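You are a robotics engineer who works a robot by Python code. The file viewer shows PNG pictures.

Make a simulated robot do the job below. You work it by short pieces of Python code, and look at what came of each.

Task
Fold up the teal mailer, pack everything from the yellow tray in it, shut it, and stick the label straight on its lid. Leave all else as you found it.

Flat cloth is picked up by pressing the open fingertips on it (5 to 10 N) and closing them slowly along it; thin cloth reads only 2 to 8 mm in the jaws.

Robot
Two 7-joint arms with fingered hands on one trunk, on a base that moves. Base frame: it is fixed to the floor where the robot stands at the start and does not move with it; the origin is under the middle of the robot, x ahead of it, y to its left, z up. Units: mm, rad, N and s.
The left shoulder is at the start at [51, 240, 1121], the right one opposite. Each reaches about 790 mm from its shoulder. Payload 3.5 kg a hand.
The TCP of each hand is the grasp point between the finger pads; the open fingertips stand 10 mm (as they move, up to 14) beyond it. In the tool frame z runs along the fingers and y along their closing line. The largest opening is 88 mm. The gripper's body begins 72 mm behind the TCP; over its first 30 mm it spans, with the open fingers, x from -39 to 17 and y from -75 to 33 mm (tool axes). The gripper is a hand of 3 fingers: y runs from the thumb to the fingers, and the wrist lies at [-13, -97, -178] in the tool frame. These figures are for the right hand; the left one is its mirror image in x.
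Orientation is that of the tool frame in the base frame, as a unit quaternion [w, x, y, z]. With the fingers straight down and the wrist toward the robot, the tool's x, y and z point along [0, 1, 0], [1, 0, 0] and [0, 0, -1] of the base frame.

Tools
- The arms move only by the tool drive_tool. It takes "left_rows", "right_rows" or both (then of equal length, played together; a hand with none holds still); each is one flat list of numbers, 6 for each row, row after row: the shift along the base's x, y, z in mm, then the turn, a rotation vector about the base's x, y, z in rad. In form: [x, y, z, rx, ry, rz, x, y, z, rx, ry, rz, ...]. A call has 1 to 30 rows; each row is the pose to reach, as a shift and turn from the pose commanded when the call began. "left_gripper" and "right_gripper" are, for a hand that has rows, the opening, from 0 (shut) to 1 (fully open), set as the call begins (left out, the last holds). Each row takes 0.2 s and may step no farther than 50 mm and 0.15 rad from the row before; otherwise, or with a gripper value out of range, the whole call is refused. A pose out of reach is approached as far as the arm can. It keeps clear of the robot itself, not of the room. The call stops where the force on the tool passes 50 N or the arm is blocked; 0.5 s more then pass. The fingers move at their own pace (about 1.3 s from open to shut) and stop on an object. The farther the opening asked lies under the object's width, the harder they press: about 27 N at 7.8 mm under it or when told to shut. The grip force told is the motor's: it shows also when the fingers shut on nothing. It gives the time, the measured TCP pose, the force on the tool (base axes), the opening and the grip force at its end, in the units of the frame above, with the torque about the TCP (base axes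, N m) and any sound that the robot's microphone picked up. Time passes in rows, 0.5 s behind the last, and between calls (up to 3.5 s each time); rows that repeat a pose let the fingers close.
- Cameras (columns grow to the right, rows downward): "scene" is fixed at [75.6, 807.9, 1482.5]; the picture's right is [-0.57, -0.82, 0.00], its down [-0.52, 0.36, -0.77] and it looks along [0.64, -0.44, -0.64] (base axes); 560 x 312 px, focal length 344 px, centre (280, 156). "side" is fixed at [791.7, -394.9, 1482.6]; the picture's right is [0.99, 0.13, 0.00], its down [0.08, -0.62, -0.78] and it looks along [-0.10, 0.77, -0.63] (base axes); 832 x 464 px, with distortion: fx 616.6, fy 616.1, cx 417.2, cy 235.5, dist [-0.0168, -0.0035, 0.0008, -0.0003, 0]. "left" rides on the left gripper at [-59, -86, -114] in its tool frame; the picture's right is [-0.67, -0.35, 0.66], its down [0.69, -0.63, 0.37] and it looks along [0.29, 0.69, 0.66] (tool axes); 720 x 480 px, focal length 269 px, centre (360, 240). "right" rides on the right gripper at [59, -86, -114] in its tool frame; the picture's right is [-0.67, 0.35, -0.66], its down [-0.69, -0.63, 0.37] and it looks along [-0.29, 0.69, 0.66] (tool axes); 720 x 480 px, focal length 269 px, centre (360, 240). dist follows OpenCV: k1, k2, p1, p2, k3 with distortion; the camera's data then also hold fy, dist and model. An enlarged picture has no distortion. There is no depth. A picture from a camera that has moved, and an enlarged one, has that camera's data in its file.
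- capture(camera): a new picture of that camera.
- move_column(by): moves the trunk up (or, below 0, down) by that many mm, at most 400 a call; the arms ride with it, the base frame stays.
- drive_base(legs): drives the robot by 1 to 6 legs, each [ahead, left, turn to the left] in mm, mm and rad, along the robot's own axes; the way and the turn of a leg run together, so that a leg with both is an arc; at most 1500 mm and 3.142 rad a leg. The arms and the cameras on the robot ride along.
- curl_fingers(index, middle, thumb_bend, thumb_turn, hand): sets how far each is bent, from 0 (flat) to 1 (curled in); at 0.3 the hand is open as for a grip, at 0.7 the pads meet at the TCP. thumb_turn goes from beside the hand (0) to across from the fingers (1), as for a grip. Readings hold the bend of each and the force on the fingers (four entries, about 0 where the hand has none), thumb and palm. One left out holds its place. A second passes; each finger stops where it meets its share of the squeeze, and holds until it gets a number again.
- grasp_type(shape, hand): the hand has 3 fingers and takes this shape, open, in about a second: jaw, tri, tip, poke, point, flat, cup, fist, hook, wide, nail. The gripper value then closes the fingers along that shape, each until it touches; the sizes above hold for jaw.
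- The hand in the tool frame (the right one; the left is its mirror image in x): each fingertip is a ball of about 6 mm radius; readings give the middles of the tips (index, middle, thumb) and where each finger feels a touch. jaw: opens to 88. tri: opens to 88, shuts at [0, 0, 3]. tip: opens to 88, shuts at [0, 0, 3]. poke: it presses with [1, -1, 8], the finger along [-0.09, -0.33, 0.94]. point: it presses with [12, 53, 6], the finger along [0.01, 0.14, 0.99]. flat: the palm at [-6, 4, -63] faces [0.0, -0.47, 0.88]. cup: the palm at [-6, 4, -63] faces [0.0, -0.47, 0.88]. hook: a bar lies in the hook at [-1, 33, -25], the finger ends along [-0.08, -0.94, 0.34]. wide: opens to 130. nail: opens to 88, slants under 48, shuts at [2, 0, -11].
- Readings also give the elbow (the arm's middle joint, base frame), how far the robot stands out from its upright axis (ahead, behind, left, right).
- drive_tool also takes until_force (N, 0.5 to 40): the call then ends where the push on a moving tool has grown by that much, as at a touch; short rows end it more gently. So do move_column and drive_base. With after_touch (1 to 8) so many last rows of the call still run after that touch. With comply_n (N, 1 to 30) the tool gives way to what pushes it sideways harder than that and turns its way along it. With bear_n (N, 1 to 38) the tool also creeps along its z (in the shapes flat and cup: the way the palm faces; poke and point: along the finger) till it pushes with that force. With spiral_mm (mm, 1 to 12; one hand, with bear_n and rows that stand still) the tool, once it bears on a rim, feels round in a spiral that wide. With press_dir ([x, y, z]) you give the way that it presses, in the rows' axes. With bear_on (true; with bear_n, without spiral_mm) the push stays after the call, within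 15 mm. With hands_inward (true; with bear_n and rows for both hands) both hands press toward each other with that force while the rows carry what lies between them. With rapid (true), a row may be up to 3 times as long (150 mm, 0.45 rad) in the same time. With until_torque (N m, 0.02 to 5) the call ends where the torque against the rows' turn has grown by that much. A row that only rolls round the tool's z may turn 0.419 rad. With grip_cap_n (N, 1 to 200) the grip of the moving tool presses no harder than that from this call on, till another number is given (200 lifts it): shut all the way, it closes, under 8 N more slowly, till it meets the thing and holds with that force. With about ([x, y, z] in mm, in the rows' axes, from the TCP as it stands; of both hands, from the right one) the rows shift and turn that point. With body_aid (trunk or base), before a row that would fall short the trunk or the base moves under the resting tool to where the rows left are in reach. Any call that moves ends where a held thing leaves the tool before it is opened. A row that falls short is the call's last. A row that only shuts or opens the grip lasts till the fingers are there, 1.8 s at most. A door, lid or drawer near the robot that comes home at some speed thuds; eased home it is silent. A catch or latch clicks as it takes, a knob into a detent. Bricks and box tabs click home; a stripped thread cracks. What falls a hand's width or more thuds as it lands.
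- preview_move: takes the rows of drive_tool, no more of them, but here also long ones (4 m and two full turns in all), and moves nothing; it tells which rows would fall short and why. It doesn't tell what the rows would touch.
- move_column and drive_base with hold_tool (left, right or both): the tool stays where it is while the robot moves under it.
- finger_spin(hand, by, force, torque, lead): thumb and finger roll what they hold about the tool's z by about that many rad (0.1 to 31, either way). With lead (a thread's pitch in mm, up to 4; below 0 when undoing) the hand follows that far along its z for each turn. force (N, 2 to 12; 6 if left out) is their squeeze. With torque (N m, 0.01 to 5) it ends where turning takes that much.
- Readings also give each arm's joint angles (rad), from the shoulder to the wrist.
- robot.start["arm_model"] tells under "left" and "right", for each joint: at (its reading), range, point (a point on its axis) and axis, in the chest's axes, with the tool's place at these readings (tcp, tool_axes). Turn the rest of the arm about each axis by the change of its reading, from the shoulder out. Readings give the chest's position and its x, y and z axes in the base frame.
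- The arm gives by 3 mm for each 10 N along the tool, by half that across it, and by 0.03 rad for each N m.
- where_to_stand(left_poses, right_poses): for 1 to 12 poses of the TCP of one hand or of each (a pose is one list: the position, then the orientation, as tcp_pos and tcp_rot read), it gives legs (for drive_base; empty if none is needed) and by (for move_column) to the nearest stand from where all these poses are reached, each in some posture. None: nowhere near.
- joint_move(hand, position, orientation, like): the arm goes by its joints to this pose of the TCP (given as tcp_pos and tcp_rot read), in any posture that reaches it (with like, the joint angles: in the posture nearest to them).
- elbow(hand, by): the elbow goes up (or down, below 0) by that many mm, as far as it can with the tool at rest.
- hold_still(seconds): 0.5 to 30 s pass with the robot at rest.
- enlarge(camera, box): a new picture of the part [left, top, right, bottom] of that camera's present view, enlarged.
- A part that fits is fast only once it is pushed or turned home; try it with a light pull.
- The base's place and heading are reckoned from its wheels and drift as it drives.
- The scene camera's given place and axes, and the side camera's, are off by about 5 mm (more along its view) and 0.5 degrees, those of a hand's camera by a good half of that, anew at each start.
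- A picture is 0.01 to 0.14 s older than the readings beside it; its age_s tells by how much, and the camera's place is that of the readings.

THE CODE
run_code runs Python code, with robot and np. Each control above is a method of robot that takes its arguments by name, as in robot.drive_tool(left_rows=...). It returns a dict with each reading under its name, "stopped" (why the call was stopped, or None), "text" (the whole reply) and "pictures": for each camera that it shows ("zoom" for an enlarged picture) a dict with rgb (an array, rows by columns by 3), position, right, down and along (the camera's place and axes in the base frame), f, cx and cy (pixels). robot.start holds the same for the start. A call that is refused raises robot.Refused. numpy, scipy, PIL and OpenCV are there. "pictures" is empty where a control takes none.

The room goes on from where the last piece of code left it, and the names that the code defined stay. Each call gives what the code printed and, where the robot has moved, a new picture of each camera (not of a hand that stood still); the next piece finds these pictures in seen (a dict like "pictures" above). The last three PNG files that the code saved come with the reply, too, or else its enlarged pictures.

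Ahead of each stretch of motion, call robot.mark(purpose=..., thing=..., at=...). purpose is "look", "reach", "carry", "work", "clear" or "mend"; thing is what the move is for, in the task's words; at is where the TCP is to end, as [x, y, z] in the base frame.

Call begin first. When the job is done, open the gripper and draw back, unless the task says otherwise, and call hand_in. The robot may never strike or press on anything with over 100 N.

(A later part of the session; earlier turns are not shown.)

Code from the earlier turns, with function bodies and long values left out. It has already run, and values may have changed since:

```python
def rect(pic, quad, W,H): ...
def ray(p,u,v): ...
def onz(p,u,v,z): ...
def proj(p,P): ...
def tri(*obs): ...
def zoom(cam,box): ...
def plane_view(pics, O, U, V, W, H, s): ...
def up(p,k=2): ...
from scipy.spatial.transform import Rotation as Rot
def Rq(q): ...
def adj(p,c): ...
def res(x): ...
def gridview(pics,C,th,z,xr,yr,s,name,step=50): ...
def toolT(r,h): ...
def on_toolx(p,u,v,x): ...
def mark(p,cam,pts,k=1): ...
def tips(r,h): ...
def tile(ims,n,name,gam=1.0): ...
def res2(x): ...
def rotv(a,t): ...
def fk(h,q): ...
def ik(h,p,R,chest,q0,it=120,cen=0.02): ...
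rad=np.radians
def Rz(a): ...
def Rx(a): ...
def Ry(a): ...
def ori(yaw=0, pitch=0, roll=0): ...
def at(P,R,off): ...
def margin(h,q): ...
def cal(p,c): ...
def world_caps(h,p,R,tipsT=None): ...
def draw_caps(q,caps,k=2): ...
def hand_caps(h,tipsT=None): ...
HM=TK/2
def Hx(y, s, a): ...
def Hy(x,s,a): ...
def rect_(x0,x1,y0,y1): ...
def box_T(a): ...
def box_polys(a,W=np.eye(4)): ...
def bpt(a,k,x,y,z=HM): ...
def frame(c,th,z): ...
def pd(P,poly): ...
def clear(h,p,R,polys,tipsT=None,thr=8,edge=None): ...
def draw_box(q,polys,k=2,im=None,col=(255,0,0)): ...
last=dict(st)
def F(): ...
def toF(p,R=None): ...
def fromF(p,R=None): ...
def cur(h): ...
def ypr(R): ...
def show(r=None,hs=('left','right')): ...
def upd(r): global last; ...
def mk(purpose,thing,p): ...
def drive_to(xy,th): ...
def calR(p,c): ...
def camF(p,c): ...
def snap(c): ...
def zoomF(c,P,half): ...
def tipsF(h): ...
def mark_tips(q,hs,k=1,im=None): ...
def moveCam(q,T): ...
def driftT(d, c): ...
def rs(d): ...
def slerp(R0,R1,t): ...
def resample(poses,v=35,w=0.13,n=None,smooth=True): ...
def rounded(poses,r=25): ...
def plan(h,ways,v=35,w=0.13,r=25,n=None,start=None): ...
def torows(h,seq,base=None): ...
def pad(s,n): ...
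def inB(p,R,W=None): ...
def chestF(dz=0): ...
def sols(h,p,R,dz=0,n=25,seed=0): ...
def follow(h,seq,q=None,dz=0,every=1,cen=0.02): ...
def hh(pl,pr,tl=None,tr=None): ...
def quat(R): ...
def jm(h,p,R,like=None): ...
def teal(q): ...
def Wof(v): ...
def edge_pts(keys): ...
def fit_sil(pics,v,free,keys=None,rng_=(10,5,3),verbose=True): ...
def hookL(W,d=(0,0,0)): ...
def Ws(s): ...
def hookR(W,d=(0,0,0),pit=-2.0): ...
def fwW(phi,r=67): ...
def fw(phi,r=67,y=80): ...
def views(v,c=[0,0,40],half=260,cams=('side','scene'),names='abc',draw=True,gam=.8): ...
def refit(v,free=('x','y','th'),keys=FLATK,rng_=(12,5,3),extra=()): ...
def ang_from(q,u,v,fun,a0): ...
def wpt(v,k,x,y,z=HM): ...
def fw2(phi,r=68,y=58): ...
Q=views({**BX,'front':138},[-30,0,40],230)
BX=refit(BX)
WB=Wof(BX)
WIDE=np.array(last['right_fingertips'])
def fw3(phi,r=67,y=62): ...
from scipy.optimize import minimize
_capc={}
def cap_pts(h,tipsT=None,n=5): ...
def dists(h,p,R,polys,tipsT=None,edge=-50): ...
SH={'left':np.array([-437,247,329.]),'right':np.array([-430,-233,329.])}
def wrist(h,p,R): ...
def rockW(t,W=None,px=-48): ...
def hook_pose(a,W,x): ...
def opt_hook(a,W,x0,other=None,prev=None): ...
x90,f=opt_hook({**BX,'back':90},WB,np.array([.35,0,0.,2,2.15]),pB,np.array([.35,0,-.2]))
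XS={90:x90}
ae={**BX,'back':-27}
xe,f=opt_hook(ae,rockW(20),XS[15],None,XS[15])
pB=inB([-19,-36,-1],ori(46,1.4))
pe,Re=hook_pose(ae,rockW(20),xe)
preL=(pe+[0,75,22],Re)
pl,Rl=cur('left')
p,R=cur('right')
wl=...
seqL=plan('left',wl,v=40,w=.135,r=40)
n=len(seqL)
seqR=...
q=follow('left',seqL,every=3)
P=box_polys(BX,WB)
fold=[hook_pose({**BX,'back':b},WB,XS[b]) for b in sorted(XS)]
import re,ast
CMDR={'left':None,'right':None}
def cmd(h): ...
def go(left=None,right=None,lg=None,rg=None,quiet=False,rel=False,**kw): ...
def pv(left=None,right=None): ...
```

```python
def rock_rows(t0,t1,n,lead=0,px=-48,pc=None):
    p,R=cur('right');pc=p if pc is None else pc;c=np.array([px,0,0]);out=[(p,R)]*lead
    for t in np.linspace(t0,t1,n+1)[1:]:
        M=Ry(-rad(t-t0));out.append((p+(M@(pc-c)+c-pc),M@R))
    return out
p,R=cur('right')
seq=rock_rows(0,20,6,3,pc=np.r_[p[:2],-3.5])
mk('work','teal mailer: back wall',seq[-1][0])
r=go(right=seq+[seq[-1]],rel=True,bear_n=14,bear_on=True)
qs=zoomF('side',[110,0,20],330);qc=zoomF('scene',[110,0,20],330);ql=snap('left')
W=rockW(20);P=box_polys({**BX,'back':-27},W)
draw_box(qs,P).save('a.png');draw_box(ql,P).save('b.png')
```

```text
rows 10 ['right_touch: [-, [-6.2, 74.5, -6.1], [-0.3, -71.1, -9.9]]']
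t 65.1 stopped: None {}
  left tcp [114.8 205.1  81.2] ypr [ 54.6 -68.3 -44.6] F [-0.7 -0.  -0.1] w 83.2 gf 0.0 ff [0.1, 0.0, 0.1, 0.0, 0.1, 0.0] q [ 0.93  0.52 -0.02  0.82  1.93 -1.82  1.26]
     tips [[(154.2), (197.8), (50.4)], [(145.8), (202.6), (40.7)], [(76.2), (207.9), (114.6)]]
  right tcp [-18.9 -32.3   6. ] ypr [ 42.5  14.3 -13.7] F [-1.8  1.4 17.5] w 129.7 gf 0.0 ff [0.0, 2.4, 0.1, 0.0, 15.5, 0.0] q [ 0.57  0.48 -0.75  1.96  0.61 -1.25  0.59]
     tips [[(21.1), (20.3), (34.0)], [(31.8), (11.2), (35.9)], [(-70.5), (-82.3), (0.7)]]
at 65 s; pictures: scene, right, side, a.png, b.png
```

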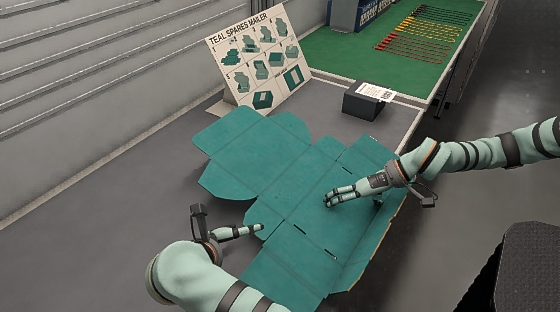

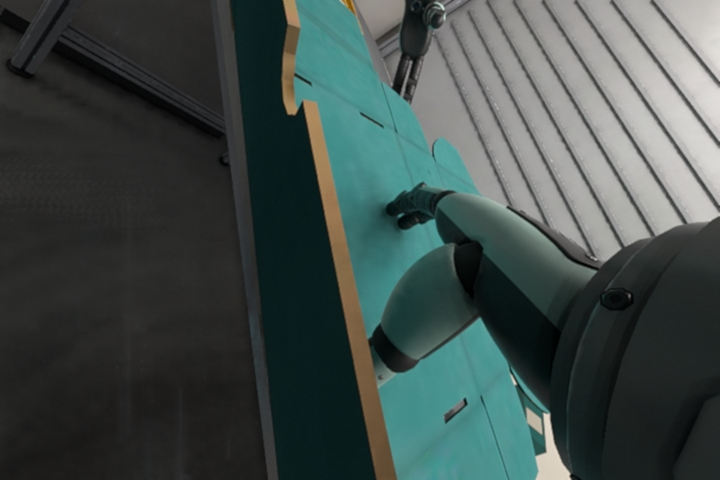

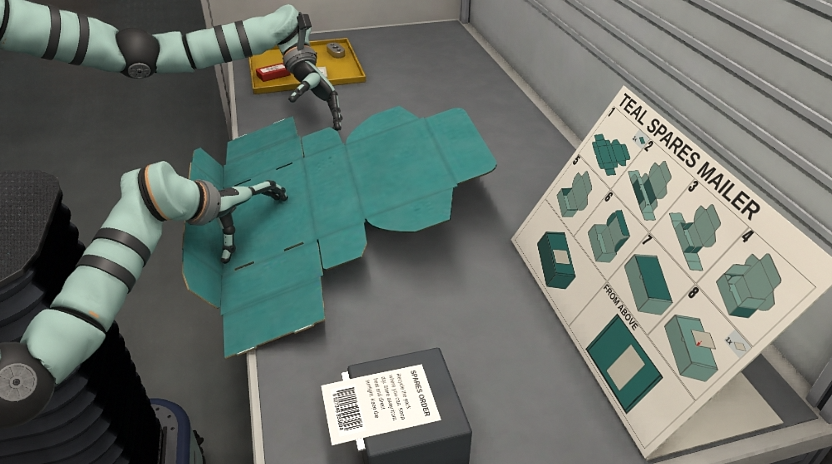

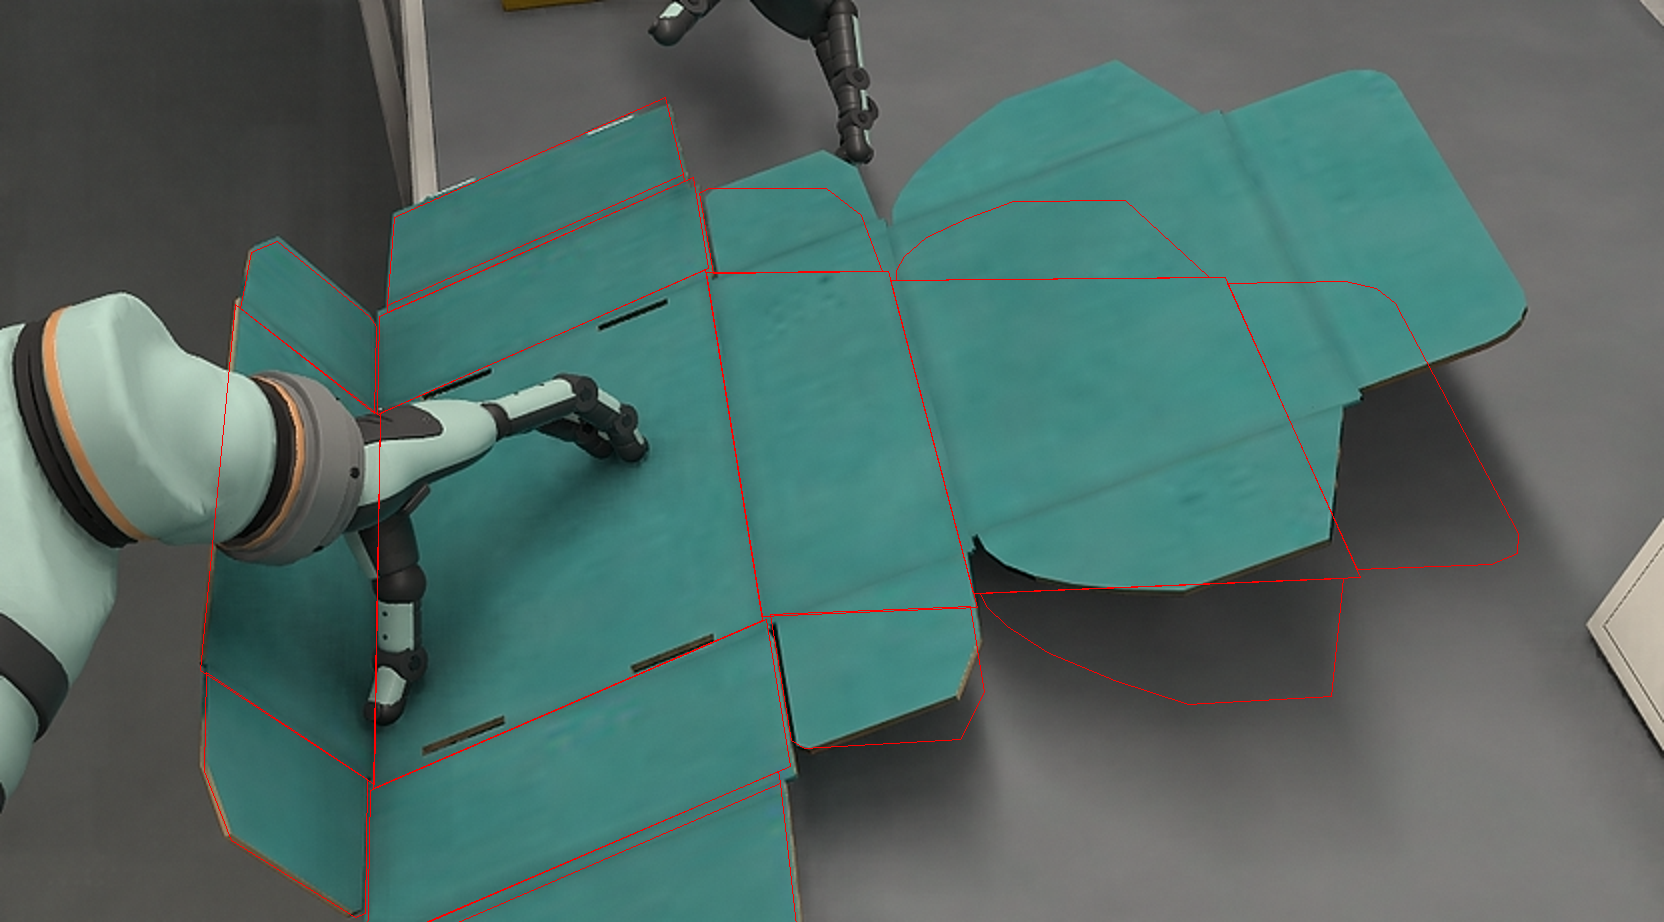

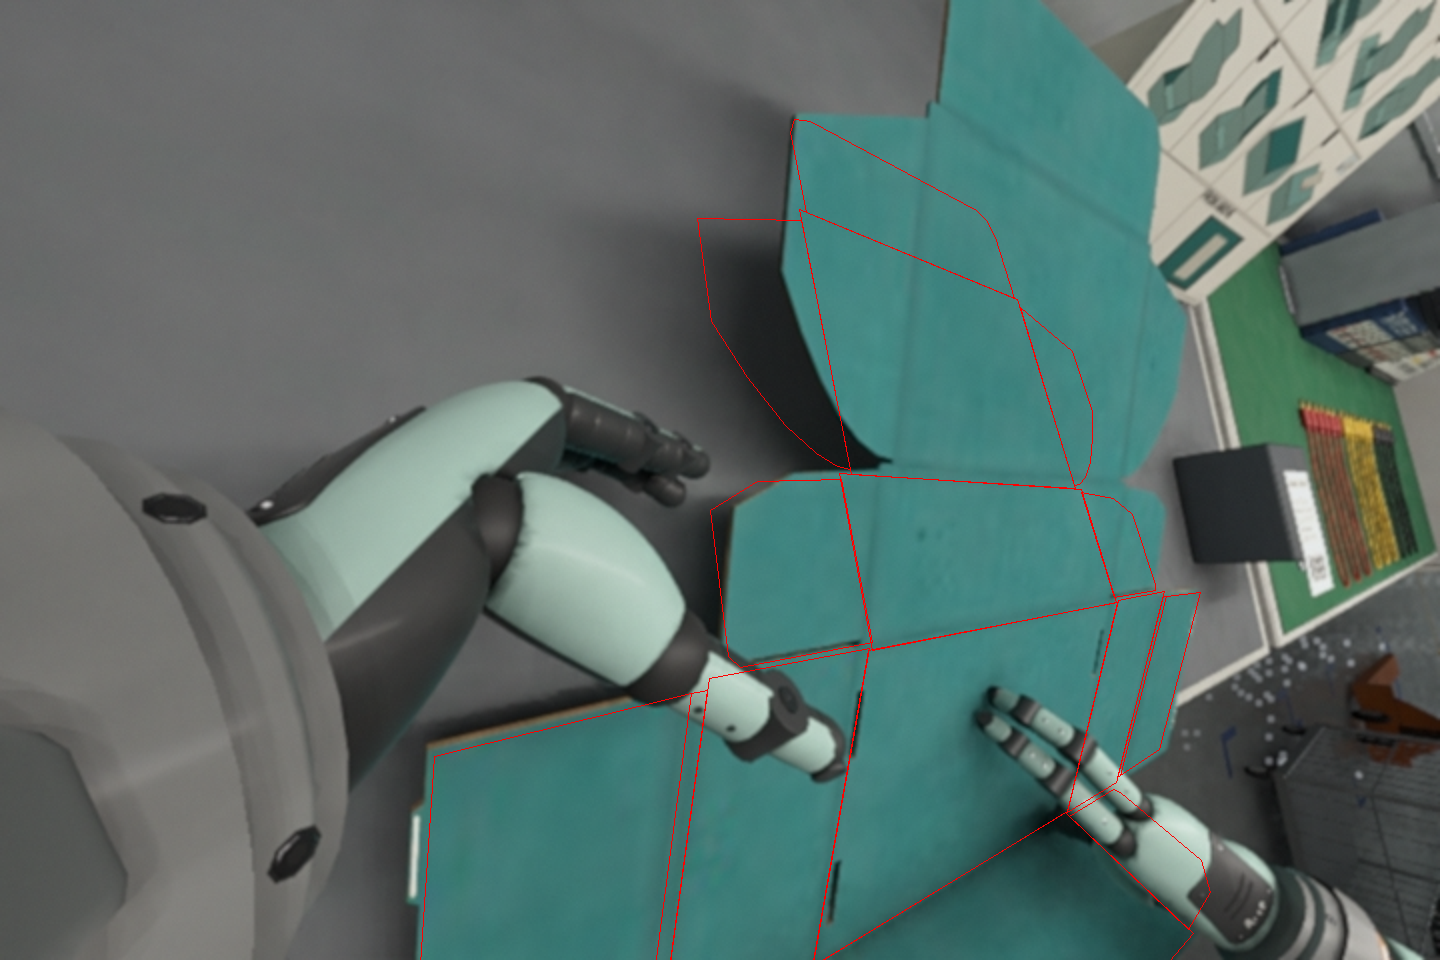

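```python
def vof(W,a={}):
    e=Rot.from_matrix(W[:3,:3]).as_euler('ZYX',degrees=True);return {**a,'x':W[0,3],'y':W[1,3],'z':W[2,3],'th':e[0],'tilt':-e[1],'rol':e[2]}
v=vof(rockW(19.5),{**BX,'back':-3})
v=fit_sil([qs,qc,ql],v,['x','y','z','th','tilt','rol','back','lid'],None,(14,6,3))
draw_box(qs,box_polys(v,Wof(v))).save('a.png')
vr=v
def opt_hook(a,W,x0,other=None,prev=None,r0=96,y0=100,wp=25):
    P=box_polys(a,W);P={k:P[k] for k in('back','lid','dustL','eBL','outL','inL','eFL','front')}
    if other is not None: Po=cap_pts('right',WIDE);Pw=Po[0]@other[1].T+other[0]
    def cost(x):
        p,R=hook_pose(a,W,x);D,Pp,rr,nm=dists('left',p,R,P);tip=np.isin(nm,['tip0','tip1']);mid=np.isin(nm,['mid0','mid1']);c=0
        for k,d in D.items():
            need=np.where(tip,-.3 if k in('lid','back','dustL') else 1.5,np.where(mid,1.,5));c+=(np.maximum(need-d,0)**2).sum()
        if other is not None: c+=(np.maximum(15-(np.linalg.norm(Pp[:,None]-Pw[None],axis=2)-rr[:,None]-Po[1][None]),0)**2).sum()*.2
        w=wrist('left',p,R);c+=max(np.linalg.norm(w-SH['left'])-565,0)**2*.3
        c+=max(x[4]*50-104,0)**2*.2+(x[3]*50-r0)**2*.01+(x[4]*50-y0)**2*.003
        if prev is not None: c+=((x[:3]-prev[:3])**2).sum()*wp
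        return c
    s=minimize(cost,x0,method='Powell',options=dict(xtol=1e-2,ftol=1e-3));return s.x,s.fun
xe,f=opt_hook(vr,Wof(vr),np.array([.3,.5,-.35,1.8,2.1]),None,np.array([.25,.5,-.35]));print('entry',xe.round(2),f)
s=hook_pose(vr,Wof(vr),xe);print(s[0].round(),(s[1]@[0,.6,.8]).round(2),(s[1]@[0,-.8,.6]).round(2),clear('left',*s,box_polys(vr,Wof(vr)),edge=-50,thr=5))
XS={};xp=xe
for b in(32,50,70,90,105,117,127):
    xp,f=opt_hook({**BX,'back':b},WB,xp,pB,.5*xp+.5*np.array([.25,.05,-.46,0,0]) if b>45 else xp);XS[b]=xp
    s=hook_pose({**BX,'back':b},WB,xp);print(b,xp.round(2),round(f,1),s[0].round(),clear('left',*s,box_polys({**BX,'back':b},WB),edge=-50,thr=4))
```

```text
{'x': -0.85, 'y': 1.92, 'z': 15.54, 'th': -2.14, 'tilt': 17.78, 'rol': 0.56, 'back': -2.72, 'lid': -0.03} med 0.41 {'front': 67, 'lid': 9, 'tuck': 119, 'eFL': 20, 'eBL': 50, 'dustL': 90, 'outL': 6, 'inL': 72, 'eFR': 20, 'eBR': 56, 'dustR': 81, 'outR': 7, 'inR': 87, 'floor': 4}
entry [1.08 0.18 0.12 1.92 1.52] 236.99849469706126
[120.  68.  63.] [ 0.59 -0.26 -0.76] [-0.78 -0.43 -0.46] {'lid:mid1': -8.4, 'lid:tip0': -7.1, 'lid:tip1': -4.3, 'lid:mid0': -2.3, 'dustL:mid1': 0.9}
32 [ 1.17 -0.18  0.08  1.92  1.54] 215.3 [119.  80.  37.] {'lid:mid1': -8.1, 'lid:tip0': -7.1, 'lid:tip1': -4.6, 'lid:mid0': -2.3, 'dustL:mid1': 1.8}
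50 [ 1.06 -0.38  0.35  1.92  1.96] 223.9 [106.  95.  47.] {'dustL:mid1': -8.3, 'lid:tip0': -7.1, 'dustL:tip1': -4.4, 'lid:mid0': -2.3, 'dustL:mid0': 0.3, 'lid:mid1': 0.6, 'dustL:tip0': 0.6, 'lid:tip1': 1.2}
70 [ 1.04 -0.57  0.34  1.96  1.93] 241.8 [83. 99. 62.] {'dustL:mid1': -8.2, 'lid:tip0': -6.7, 'lid:mid0': -3.6, 'dustL:tip1': -1.7, 'lid:mid1': 0.3, 'dustL:mid0': 0.3, 'dustL:tip0': 1.2, 'lid:tip1': 1.3, 'dustL:prox1': 3.7}
90 [ 1.47 -1.15  0.24  2.73  1.71] 282.4 [ 66. 113. 106.] {'lid:mid1': -8.5, 'lid:tip0': -6.7, 'lid:mid0': -3.5, 'lid:tip1': -1.3, 'dustL:mid1': 0.9, 'lid:prox1': 3.2}
105 [ 1.94 -1.61  0.29  2.24  1.98] 277.8 [ 47. 141.  91.] {'lid:mid1': -8.3, 'lid:tip0': -7.0, 'lid:tip1': -3.8, 'lid:mid0': -2.5, 'dustL:mid1': 0.7, 'dustL:tip1': 2.2, 'dustL:tip0': 3.8}
117 [ 1.96 -1.77  0.31  2.47  1.98] 274.7 [ 24. 145.  97.] {'lid:mid1': -8.5, 'lid:tip0': -6.6, 'lid:mid0': -3.4, 'lid:tip1': -1.2, 'dustL:mid1': 1.3, 'dustL:tip0': 3.2, 'lid:prox1': 3.4, 'dustL:mid0': 3.4}
127 [ 2.21 -1.96  0.28  2.48  2.05] 293.6 [  5. 152.  98.] {'lid:mid1': -8.5, 'lid:tip0': -6.6, 'lid:mid0': -3.4, 'lid:tip1': -1.1, 'dustL:tip0': 0.3, 'dustL:mid0': 1.0, 'lid:prox1': 3.3, 'dustL:mid1': 3.9}
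at 65 s; pictures: a.png
```

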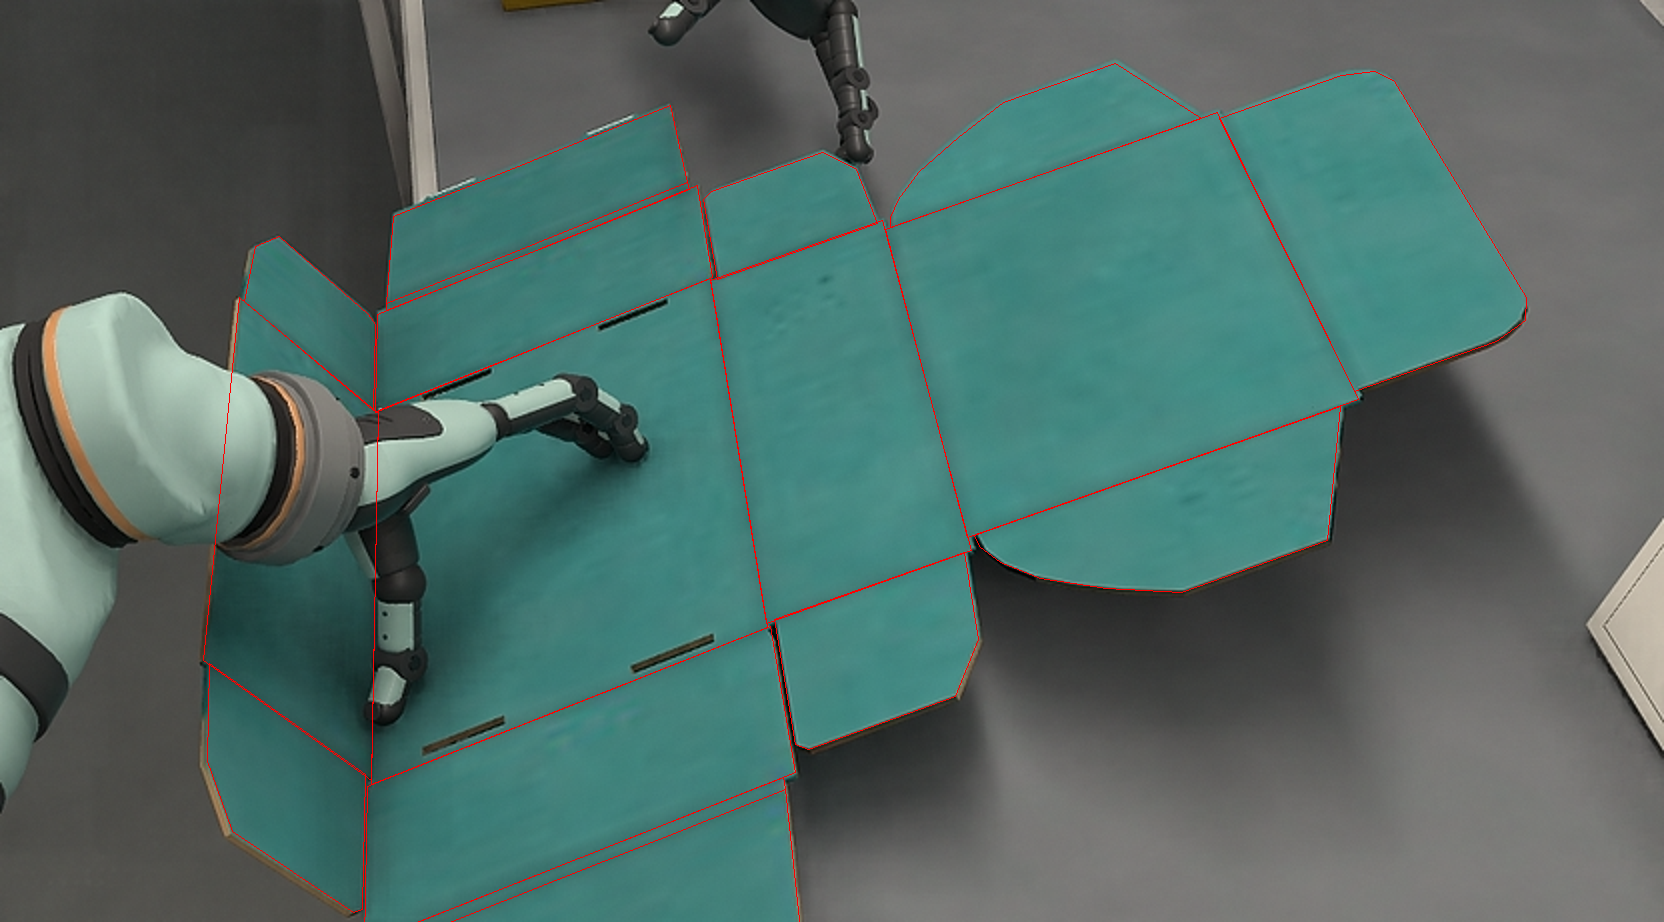

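```python
def opt_hook(a,W,x0s,other=None,prev=None,r0=100,y0=105,wp=25):
    P=box_polys(a,W);P={k:P[k] for k in('back','lid','dustL','eBL','outL','inL','eFL','front')}
    if other is not None: Po=cap_pts('right',WIDE);Pw=Po[0]@other[1].T+other[0]
    def cost(x):
        p,R=hook_pose(a,W,x);D,Pp,rr,nm=dists('left',p,R,P);tip=np.isin(nm,['tip0','tip1']);mid=np.isin(nm,['mid0','mid1']);c=0
        for k,d in D.items():
            need=np.where(tip,-.3 if k in('lid','back','dustL') else 1.5,np.where(mid,1.,5));c+=(np.maximum(need-d,0)**2).sum()
        if other is not None: c+=(np.maximum(15-(np.linalg.norm(Pp[:,None]-Pw[None],axis=2)-rr[:,None]-Po[1][None]),0)**2).sum()*.2
        w=wrist('left',p,R);c+=max(np.linalg.norm(w-SH['left'])-568,0)**2*.3
        c+=max(x[4]*50-118,0)**2*.2+(x[3]*50-r0)**2*.02+(x[4]*50-y0)**2*.005
        if prev is not None: c+=((x[:3]-prev[:3])**2).sum()*wp
        return c
    S=[minimize(cost,x0,method='L-BFGS-B',bounds=[(c-.5,c+.5) for c in x0[:3]]+[(1.75,2.6),(1.9,2.8)],options=dict(eps=1e-3,maxiter=40)) for x0 in x0s]
    s=min(S,key=lambda s:s.fun);return s.x,s.fun
def Rv(*Rs):
    M=np.eye(3)
    for r_ in Rs:M=r_@M
    return Rot.from_matrix(M).as_rotvec()
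g=lambda roll,fw_=-.45,inc=.25:np.r_[Rv(Rz(fw_),Ry(rad(roll)),Rx(inc)),2.0,2.3]
xe,f=opt_hook(vr,Wof(vr),[g(40),g(60),g(60,-.3,.1),g(75,-.3,.3)],None,g(45));print('entry',xe.round(2),f)
s=hook_pose(vr,Wof(vr),xe);print(s[0].round(),(s[1]@[0,.6,.8]).round(2),(s[1]@[0,-.8,.6]).round(2),clear('left',*s,box_polys(vr,Wof(vr)),edge=-50,thr=5))
XS={};xp=xe
for b,ro in((32,42),(50,30),(70,15),(90,3),(105,0),(117,0),(127,0)):
    xp,f=opt_hook({**BX,'back':b},WB,[xp,g(ro)],pB,g(ro));XS[b]=xp
    s=hook_pose({**BX,'back':b},WB,xp);print(b,xp.round(2),round(f,1),s[0].round(),clear('left',*s,box_polys({**BX,'back':b},WB),edge=-50,thr=4))
```

```text
entry [-0.17  0.63 -0.21  2.    2.43] 7.642969504903827
[133. 131.  84.] [ 0.36 -0.92 -0.17] [-0.71 -0.39  0.58] {'dustL:tip0': 0.0, 'dustL:mid0': 0.8, 'eBL:palm': 3.5, 'dustL:prox0': 4.7, 'inL:wrist': 4.8}
32 [ 0.02  0.71 -0.24  1.75  2.44] 11.9 [122. 131.  69.] {'dustL:mid0': -0.5, 'dustL:tip0': -0.0}
50 [-0.08  0.59 -0.33  1.88  2.37] 2.8 [108. 133.  90.] {'dustL:tip0': -0.0, 'dustL:mid0': 1.5, 'back:tip1': 1.8, 'dustL:tip1': 1.9, 'eBL:tip1': 2.6, 'lid:tip0': 3.8}
70 [ 0.17  0.32 -0.5   2.    2.1 ] 0.2 [ 83. 127. 105.] {'lid:tip0': -0.0, 'lid:tip1': 1.1, 'dustL:tip0': 1.1, 'dustL:tip1': 1.4, 'dustL:mid0': 3.3}
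90 [ 0.22  0.12 -0.54  2.    2.1 ] 0.3 [ 49. 128. 119.] {'lid:tip1': -0.6, 'lid:tip0': 0.4, 'dustL:tip1': 0.9, 'dustL:tip0': 2.6}
105 [ 0.24  0.06 -0.46  2.    2.1 ] 0.1 [ 20. 126. 115.] {'lid:tip1': -0.5, 'dustL:tip1': 1.0, 'lid:tip0': 3.2}
117 [ 0.25  0.06 -0.45  2.    2.1 ] 0.0 [ -0. 126. 109.] {'lid:tip1': -0.5, 'dustL:tip1': 1.1}
127 [ 0.23  0.04 -0.44  2.    2.12] 0.0 [-16. 128. 100.] {'lid:tip1': -0.4, 'dustL:tip1': 0.7}
at 65 s; pictures: none, as the robot has not moved
```

```python
def opt_hook2(states,x0s,prev,r0=105,y0=112,wp=15):
    PP=[{k:P[k] for k in('back','lid','dustL','eBL','outL','inL','eFL','front')} for P in[box_polys(a,W) for a,W in states]]
    a,W=states[0]
    def cost(x):
        p,R=hook_pose(a,W,x);c=0
        for P in PP[:1]:
            D,Pp,rr,nm=dists('left',p,R,P);tip=np.isin(nm,['tip0','tip1']);mid=np.isin(nm,['mid0','mid1']);big=np.isin(nm,['wrist','flange','cam'])
            for k,d in D.items():
                need=np.where(tip,-.3 if k in('lid','back','dustL') else 1.5,np.where(mid,.5,np.where(big,25,5)));c+=(np.maximum(need-d,0)**2).sum()
        w=wrist('left',p,R);c+=max(np.linalg.norm(w-SH['left'])-570,0)**2*.3
        c+=max(x[4]*50-128,0)**2*.2+(x[3]*50-r0)**2*.02+(x[4]*50-y0)**2*.005+((x[:3]-prev[:3])**2).sum()*wp
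        return c
    S=[minimize(cost,x0,method='L-BFGS-B',bounds=[(c-.5,c+.5) for c in x0[:3]]+[(1.9,2.6),(1.9,2.8)],options=dict(eps=1e-3,maxiter=50)) for x0 in x0s]
    s=min(S,key=lambda s:s.fun);return s.x,s.fun
xe,f=opt_hook2([(vr,Wof(vr))],[xe,g(45,-.3,.4),g(60,-.3,.3)],g(45));print(xe.round(2),f)
sE=hook_pose(vr,Wof(vr),xe);Pr=box_polys(vr,Wof(vr));print(sE[0].round(),clear('left',*sE,Pr,edge=-50,thr=8))
for b in(30,35,40): print(b,clear('left',*sE,box_polys({**BX,'back':b},WB),edge=-50,thr=5))
low=(sE[0]+[2,0,-5],sE[1]);pl,Rl=cur('left')
seqE=plan('left',[(low[0]+[0,45,-4],slerp(Rl,sE[1],.85)),(low[0]+[0,12,-2],sE[1]),low],v=18,w=.1,r=15)
for s in seqE: print(s[0].round(),clear('left',*s,Pr,edge=-50,thr=6))
pv(left=seqE)
```

```text
[-0.16  0.81 -0.19  2.05  2.49] 2.0054287617418627
[140. 133.  91.] {'dustL:tip0': 0.0, 'dustL:mid0': 0.3, 'dustL:prox0': 4.9, 'eBL:palm': 5.0, 'dustL:tip1': 6.8}
30 {'dustL:tip1': -7.2, 'dustL:mid0': -5.4, 'dustL:tip0': -4.4, 'dustL:prox0': -1.8, 'dustL:mid1': -0.6}
35 {'dustL:mid0': -3.0, 'dustL:tip0': -2.4, 'dustL:prox0': -1.2, 'dustL:tip1': -0.2}
40 {}
[121. 199.  81.] {}
[126. 194.  82.] {}
[132. 188.  82.] {}
[138. 181.  82.] {}
[142. 168.  83.] {}
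[142. 151.  84.] {}
[142. 133.  86.] {'dustL:tip0': 5.4, 'dustL:mid0': 5.7}
preview 7 ['every row is in reach']
at 65 s; pictures: scene, side
```

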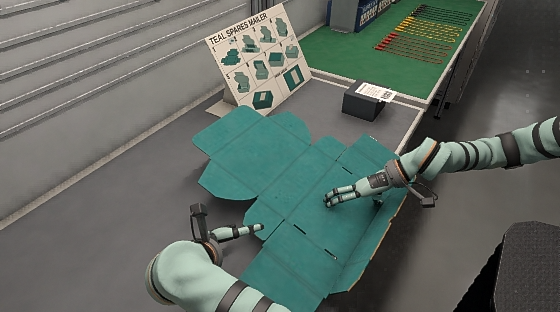

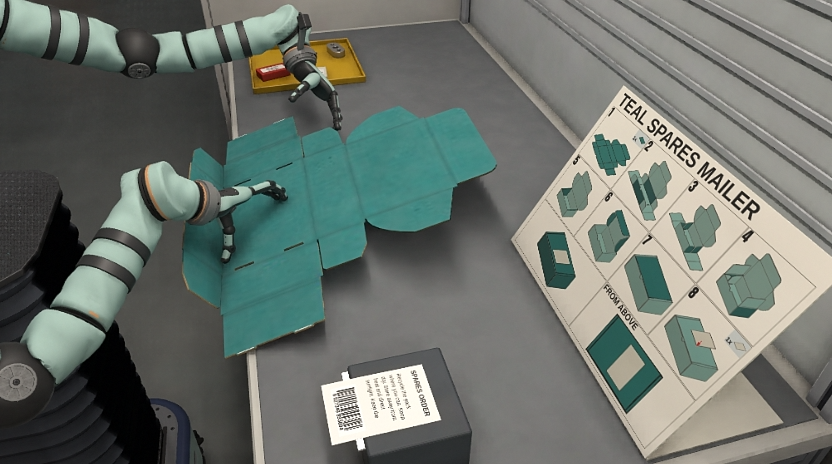

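```python
mk('reach','teal mailer: back wall',low[0])
r=go(left=seqE)
seq=rock_rows(20,0,6)
mk('work','teal mailer: back wall',seq[-1][0])
r=go(right=seq+[seq[-1]],rel=True,bear_n=17,bear_on=True)
qs=zoomF('side',[80,0,60],330);qc=zoomF('scene',[80,0,60],330);ql=snap('left')
v=fit_sil([qs,qc,ql],{**BX,'back':36},['x','y','th','back','lid','dustL'],None,(14,6,3))
draw_box(qs,box_polys(v,Wof(v))).save('a.png');draw_box(ql,box_polys(v,Wof(v))).save('b.png')
```

```text
rows 7 ['right_touch: [-, [-6.2, 73.8, -5.4], [-0.4, -71.2, -9.7]]']
t 67.7 stopped: None {}
  left tcp [143.1 134.3  84.3] ypr [  95.9 -107.5  -42.8] F [ 0.2  0.4 -0.9] w 83.2 gf 0.0 ff [0.1, 0.0, 0.1, 0.1, 0.0, 0.0] q [ 0.9   0.33  0.11  0.7   2.02 -1.55  1.27]
     tips [[(180.1), (121.1), (52.4)], [(169.8), (119.2), (43.5)], [(108.4), (145.0), (120.2)]]
  right tcp [-19.8 -33.7   5. ] ypr [ 43.1  14.5 -13.6] F [-1.4 -0.2 15.3] w 129.8 gf 0.0 ff [0.0, 2.0, 0.0, 0.1, 13.3, 0.0] q [ 0.57  0.49 -0.75  1.97  0.61 -1.25  0.58]
     tips [[(19.6), (19.2), (33.2)], [(29.5), (9.2), (35.0)], [(-71.5), (-84.0), (-0.4)]]
rows 7 ['left_touch: [[-6.4, 47.1, 2.7], -, -]', 'right_touch: [-, [-12.0, 75.8, -6.4], [0.8, -71.5, -8.8]]']
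t 69.6 stopped: None {}
  left tcp [143.2 134.1  84. ] ypr [  95.8 -107.2  -42.6] F [ 0.8 -0.9 -3.9] w 80.7 gf 0.1 ff [3.7, 0.1, 0.0, 0.0, 0.0, 0.1] q [ 0.9   0.33  0.11  0.7   2.02 -1.55  1.27]
     tips [[(180.0), (121.2), (51.9)], [(169.2), (119.7), (43.0)], [(108.9), (144.5), (119.7)]]
  right tcp [-18.9 -33.2  -2.3] ypr [44.2  2.3  0.2] F [-1.1 -2.7 13. ] w 130.3 gf 0.1 ff [0.1, 9.3, 0.1, 0.0, 4.3, 0.0] q [ 0.7   0.49 -0.72  1.81  1.04 -1.4   0.62]
     tips [[(27.8), (18.9), (13.5)], [(38.0), (10.0), (11.8)], [(-71.1), (-82.0), (7.4)]]
{'x': 3.82, 'y': 0.35, 'th': -2.67, 'back': 29.78, 'lid': 0.17, 'dustL': 9.34} med 0.7 {'front': 4, 'lid': 12, 'tuck': 126, 'eFL': 6, 'eBL': 35, 'dustL': 86, 'outL': 4, 'inL': 47, 'eFR': 2, 'eBR': 54, 'dustR': 78, 'outR': 15, 'back': 3, 'inR': 61, 'floor': 5, 'brR': 1}
at 70 s; pictures: scene, right, left, side, a.png, b.png
```

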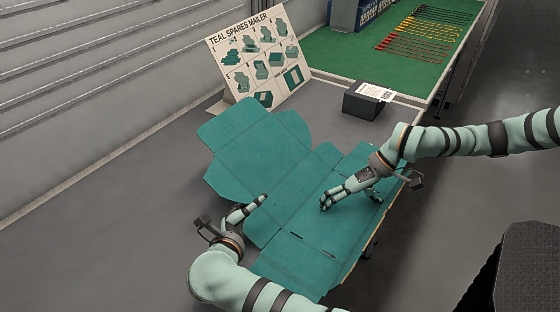

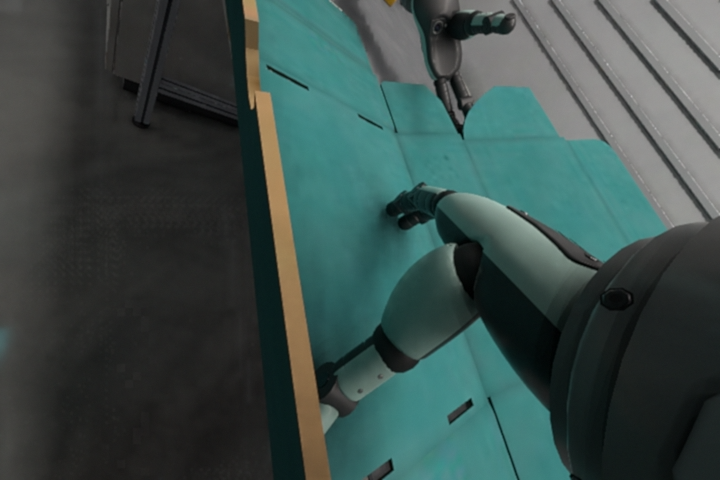

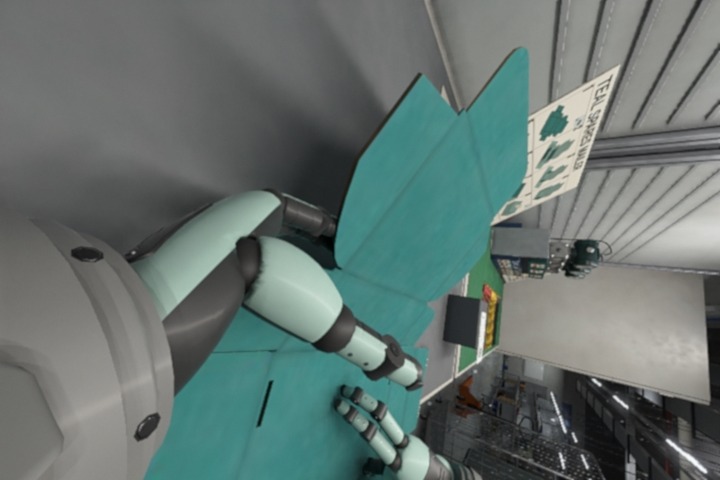

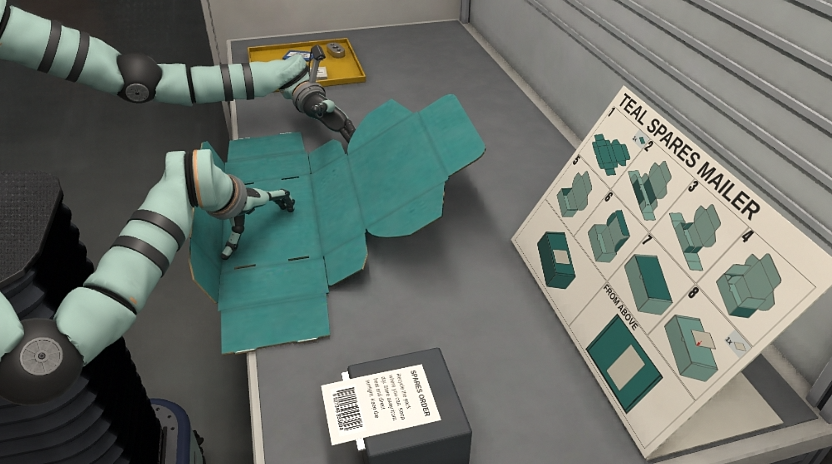

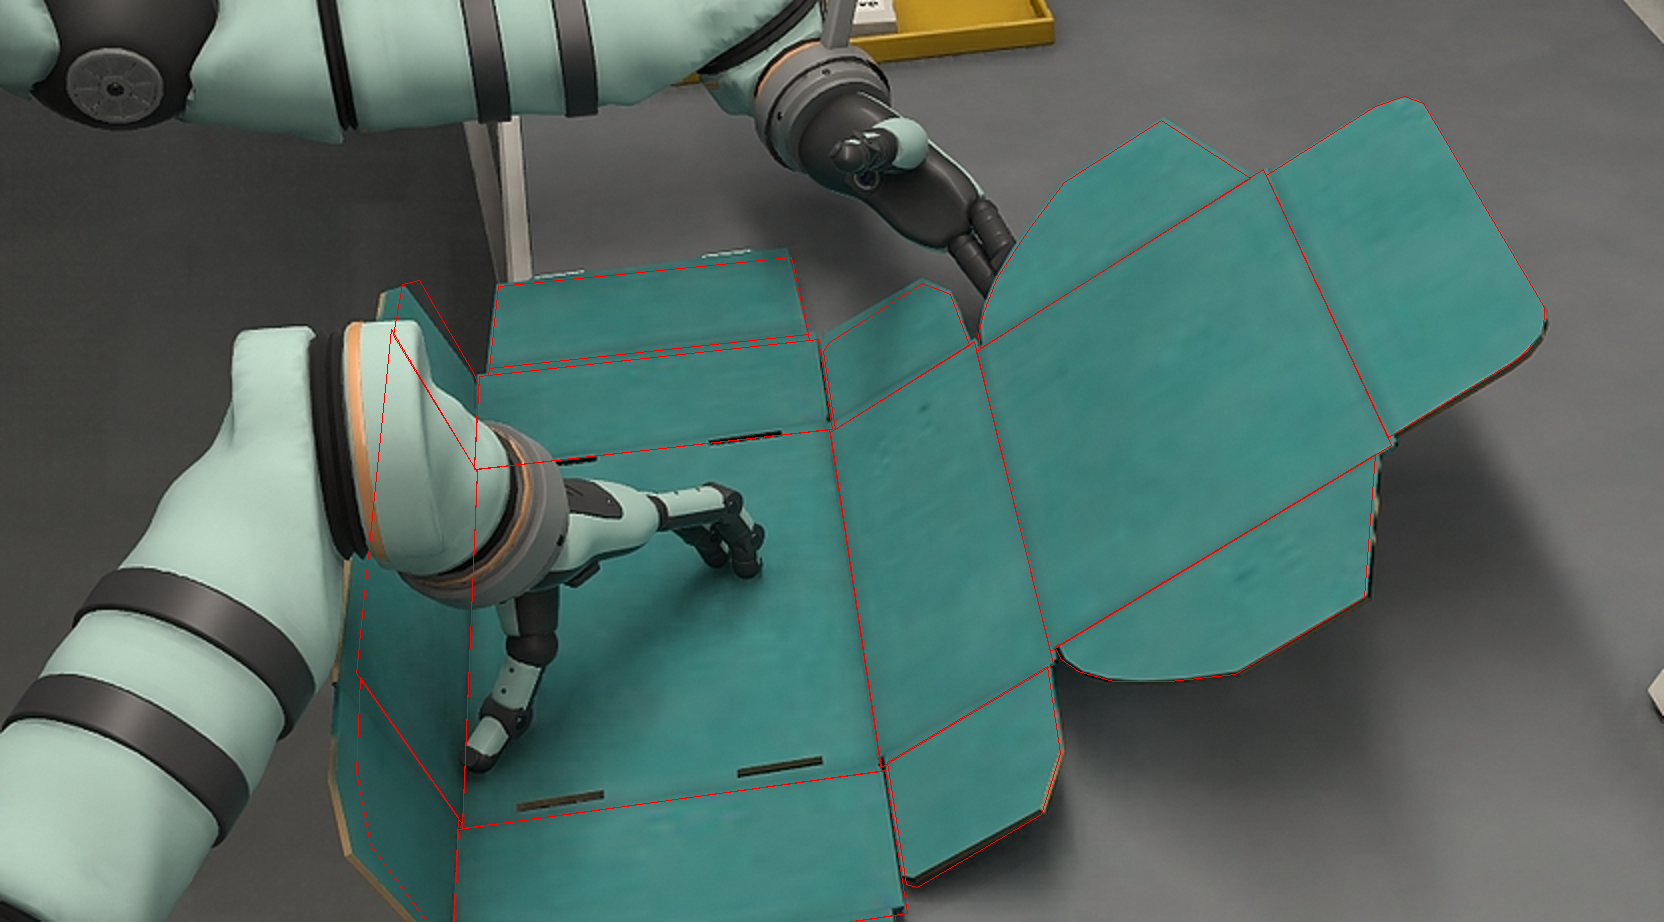

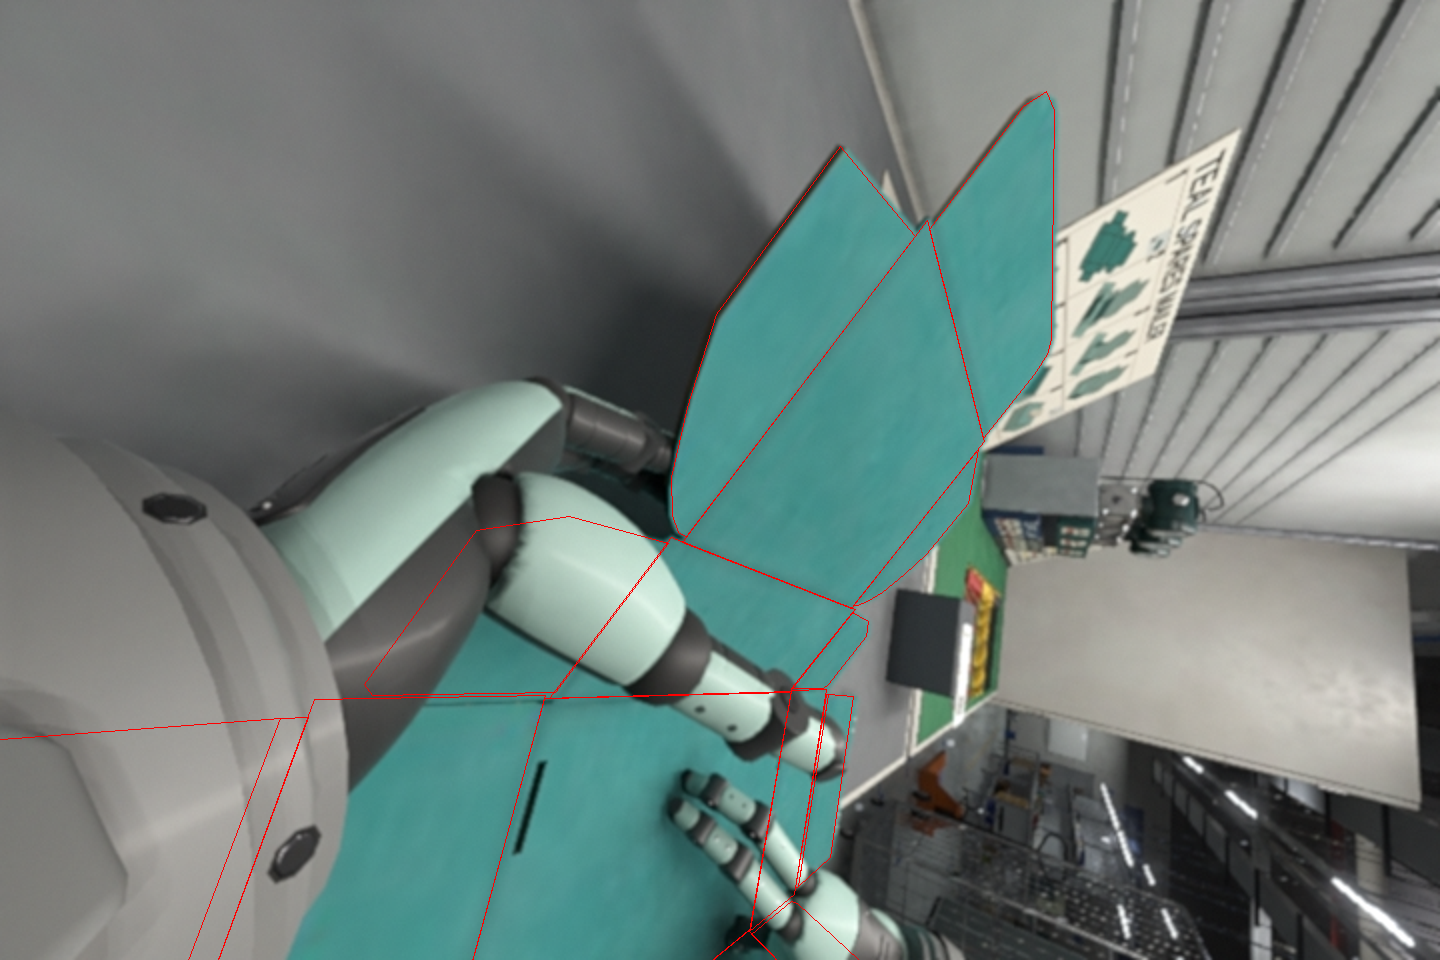

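```python
BX.update(x=v['x'],y=v['y'],th=v['th']);WB=Wof(BX)
pl,Rl=cur('left')
keys=[(pl,Rl)]+[hook_pose({**BX,'back':b},WB,XS[b]+[0,0,0,.06,0]) for b in(50,70,90,105,117,127)]
fold=resample(rounded(keys,15),v=20,w=.11)
pv(left=fold);print(min(hh(s,cur('right'),None,WIDE) for s in fold))
mk('work','teal mailer: back wall',fold[-1][0])
r=go(right=[cur('right')]*3,rel=True,bear_n=21,bear_on=True,quiet=True)
r=go(left=fold[:-1])
def fitview(v,free,keys=None,c=[30,0,110],half=300,hands=(),rng_=(12,6,3),gam=.8):
    qs=zoomF('side',c,half);qc=zoomF('scene',c,half);H=[snap(h) for h in hands]
    if free: v=fit_sil([qs,qc]+H,v,free,keys,rng_)
    P=box_polys(v,Wof(v));L=lambda q,k:draw_box(q,P,k,up(q,k).point(lambda a:int(255*(a/255)**gam)))
    L(qs,2).save('a.png');L(qc,3).save('b.png')
    if H: tile([L(h,2 if len(H)==1 else 1) for h in H],len(H),'c.png')
    global Q;Q=[qs,qc]+H
    return v
v=fitview({**BX,'back':116},['x','y','th','back','lid','dustL'],hands=['left'])
```

```text
preview 12 ['every row is in reach']
(92, 'tip1', 'prox0')
rows 3 ['left_mean force: [0.62, 0.52, -3.43]', 'left_touch: [[-5.4, 44.6, 3.1], -, -]', 'right_mean force: [0.09, -1.71, 20.02]', 'right_touch: [-, [-10.0, 75.2, -6.3], [0.8, -71.8, -8.7]]']
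rows 11 ['left_touch: [[-3.8, 36.9, 7.6], -, -]', 'right_touch: [-, [-9.7, 75.3, -5.7], [0.0, -71.2, -9.6]]']
t 74.5 stopped: None {}
  left tcp [  3.9 125.3 111.9] ypr [  0.1 -25.5 -76.1] F [0.3 0.3 0.4] w 80.9 gf 0.0 ff [1.3, 0.2, 0.1, 0.1, 0.0, 0.1] q [ 0.53  0.28  0.17  1.48  2.06 -1.79  0.91]
     tips [[(38.7), (102.0), (111.5)], [(47.8), (104.7), (96.8)], [(-42.4), (145.4), (116.8)]]
  right tcp [-18.  -32.   -5.5] ypr [44.3  1.2  0.3] F [-0.5  0.  20.8] w 130.2 gf 0.1 ff [0.0, 8.9, 0.1, 0.0, 12.4, 0.0] q [ 0.71  0.48 -0.72  1.8   1.06 -1.42  0.63]
     tips [[(28.9), (20.3), (9.0)], [(39.1), (10.7), (6.9)], [(-69.0), (-81.7), (5.6)]]
{'x': 1.92, 'y': 0.79, 'th': -2.38, 'back': 113.0, 'lid': 4.82, 'dustL': 2.64} med 1.07 {'floor': 73, 'front': 79, 'back': 79, 'lid': 99, 'tuck': 85, 'eFL': 6, 'eBL': 16, 'dustL': 56, 'outL': 22, 'inL': 26, 'eBR': 33, 'dustR': 65, 'outR': 19, 'brR': 1, 'inR': 46, 'brL': 1, 'eFR': 16}
at 76 s; pictures: scene, left, side, a.png, b.png, c.png
```

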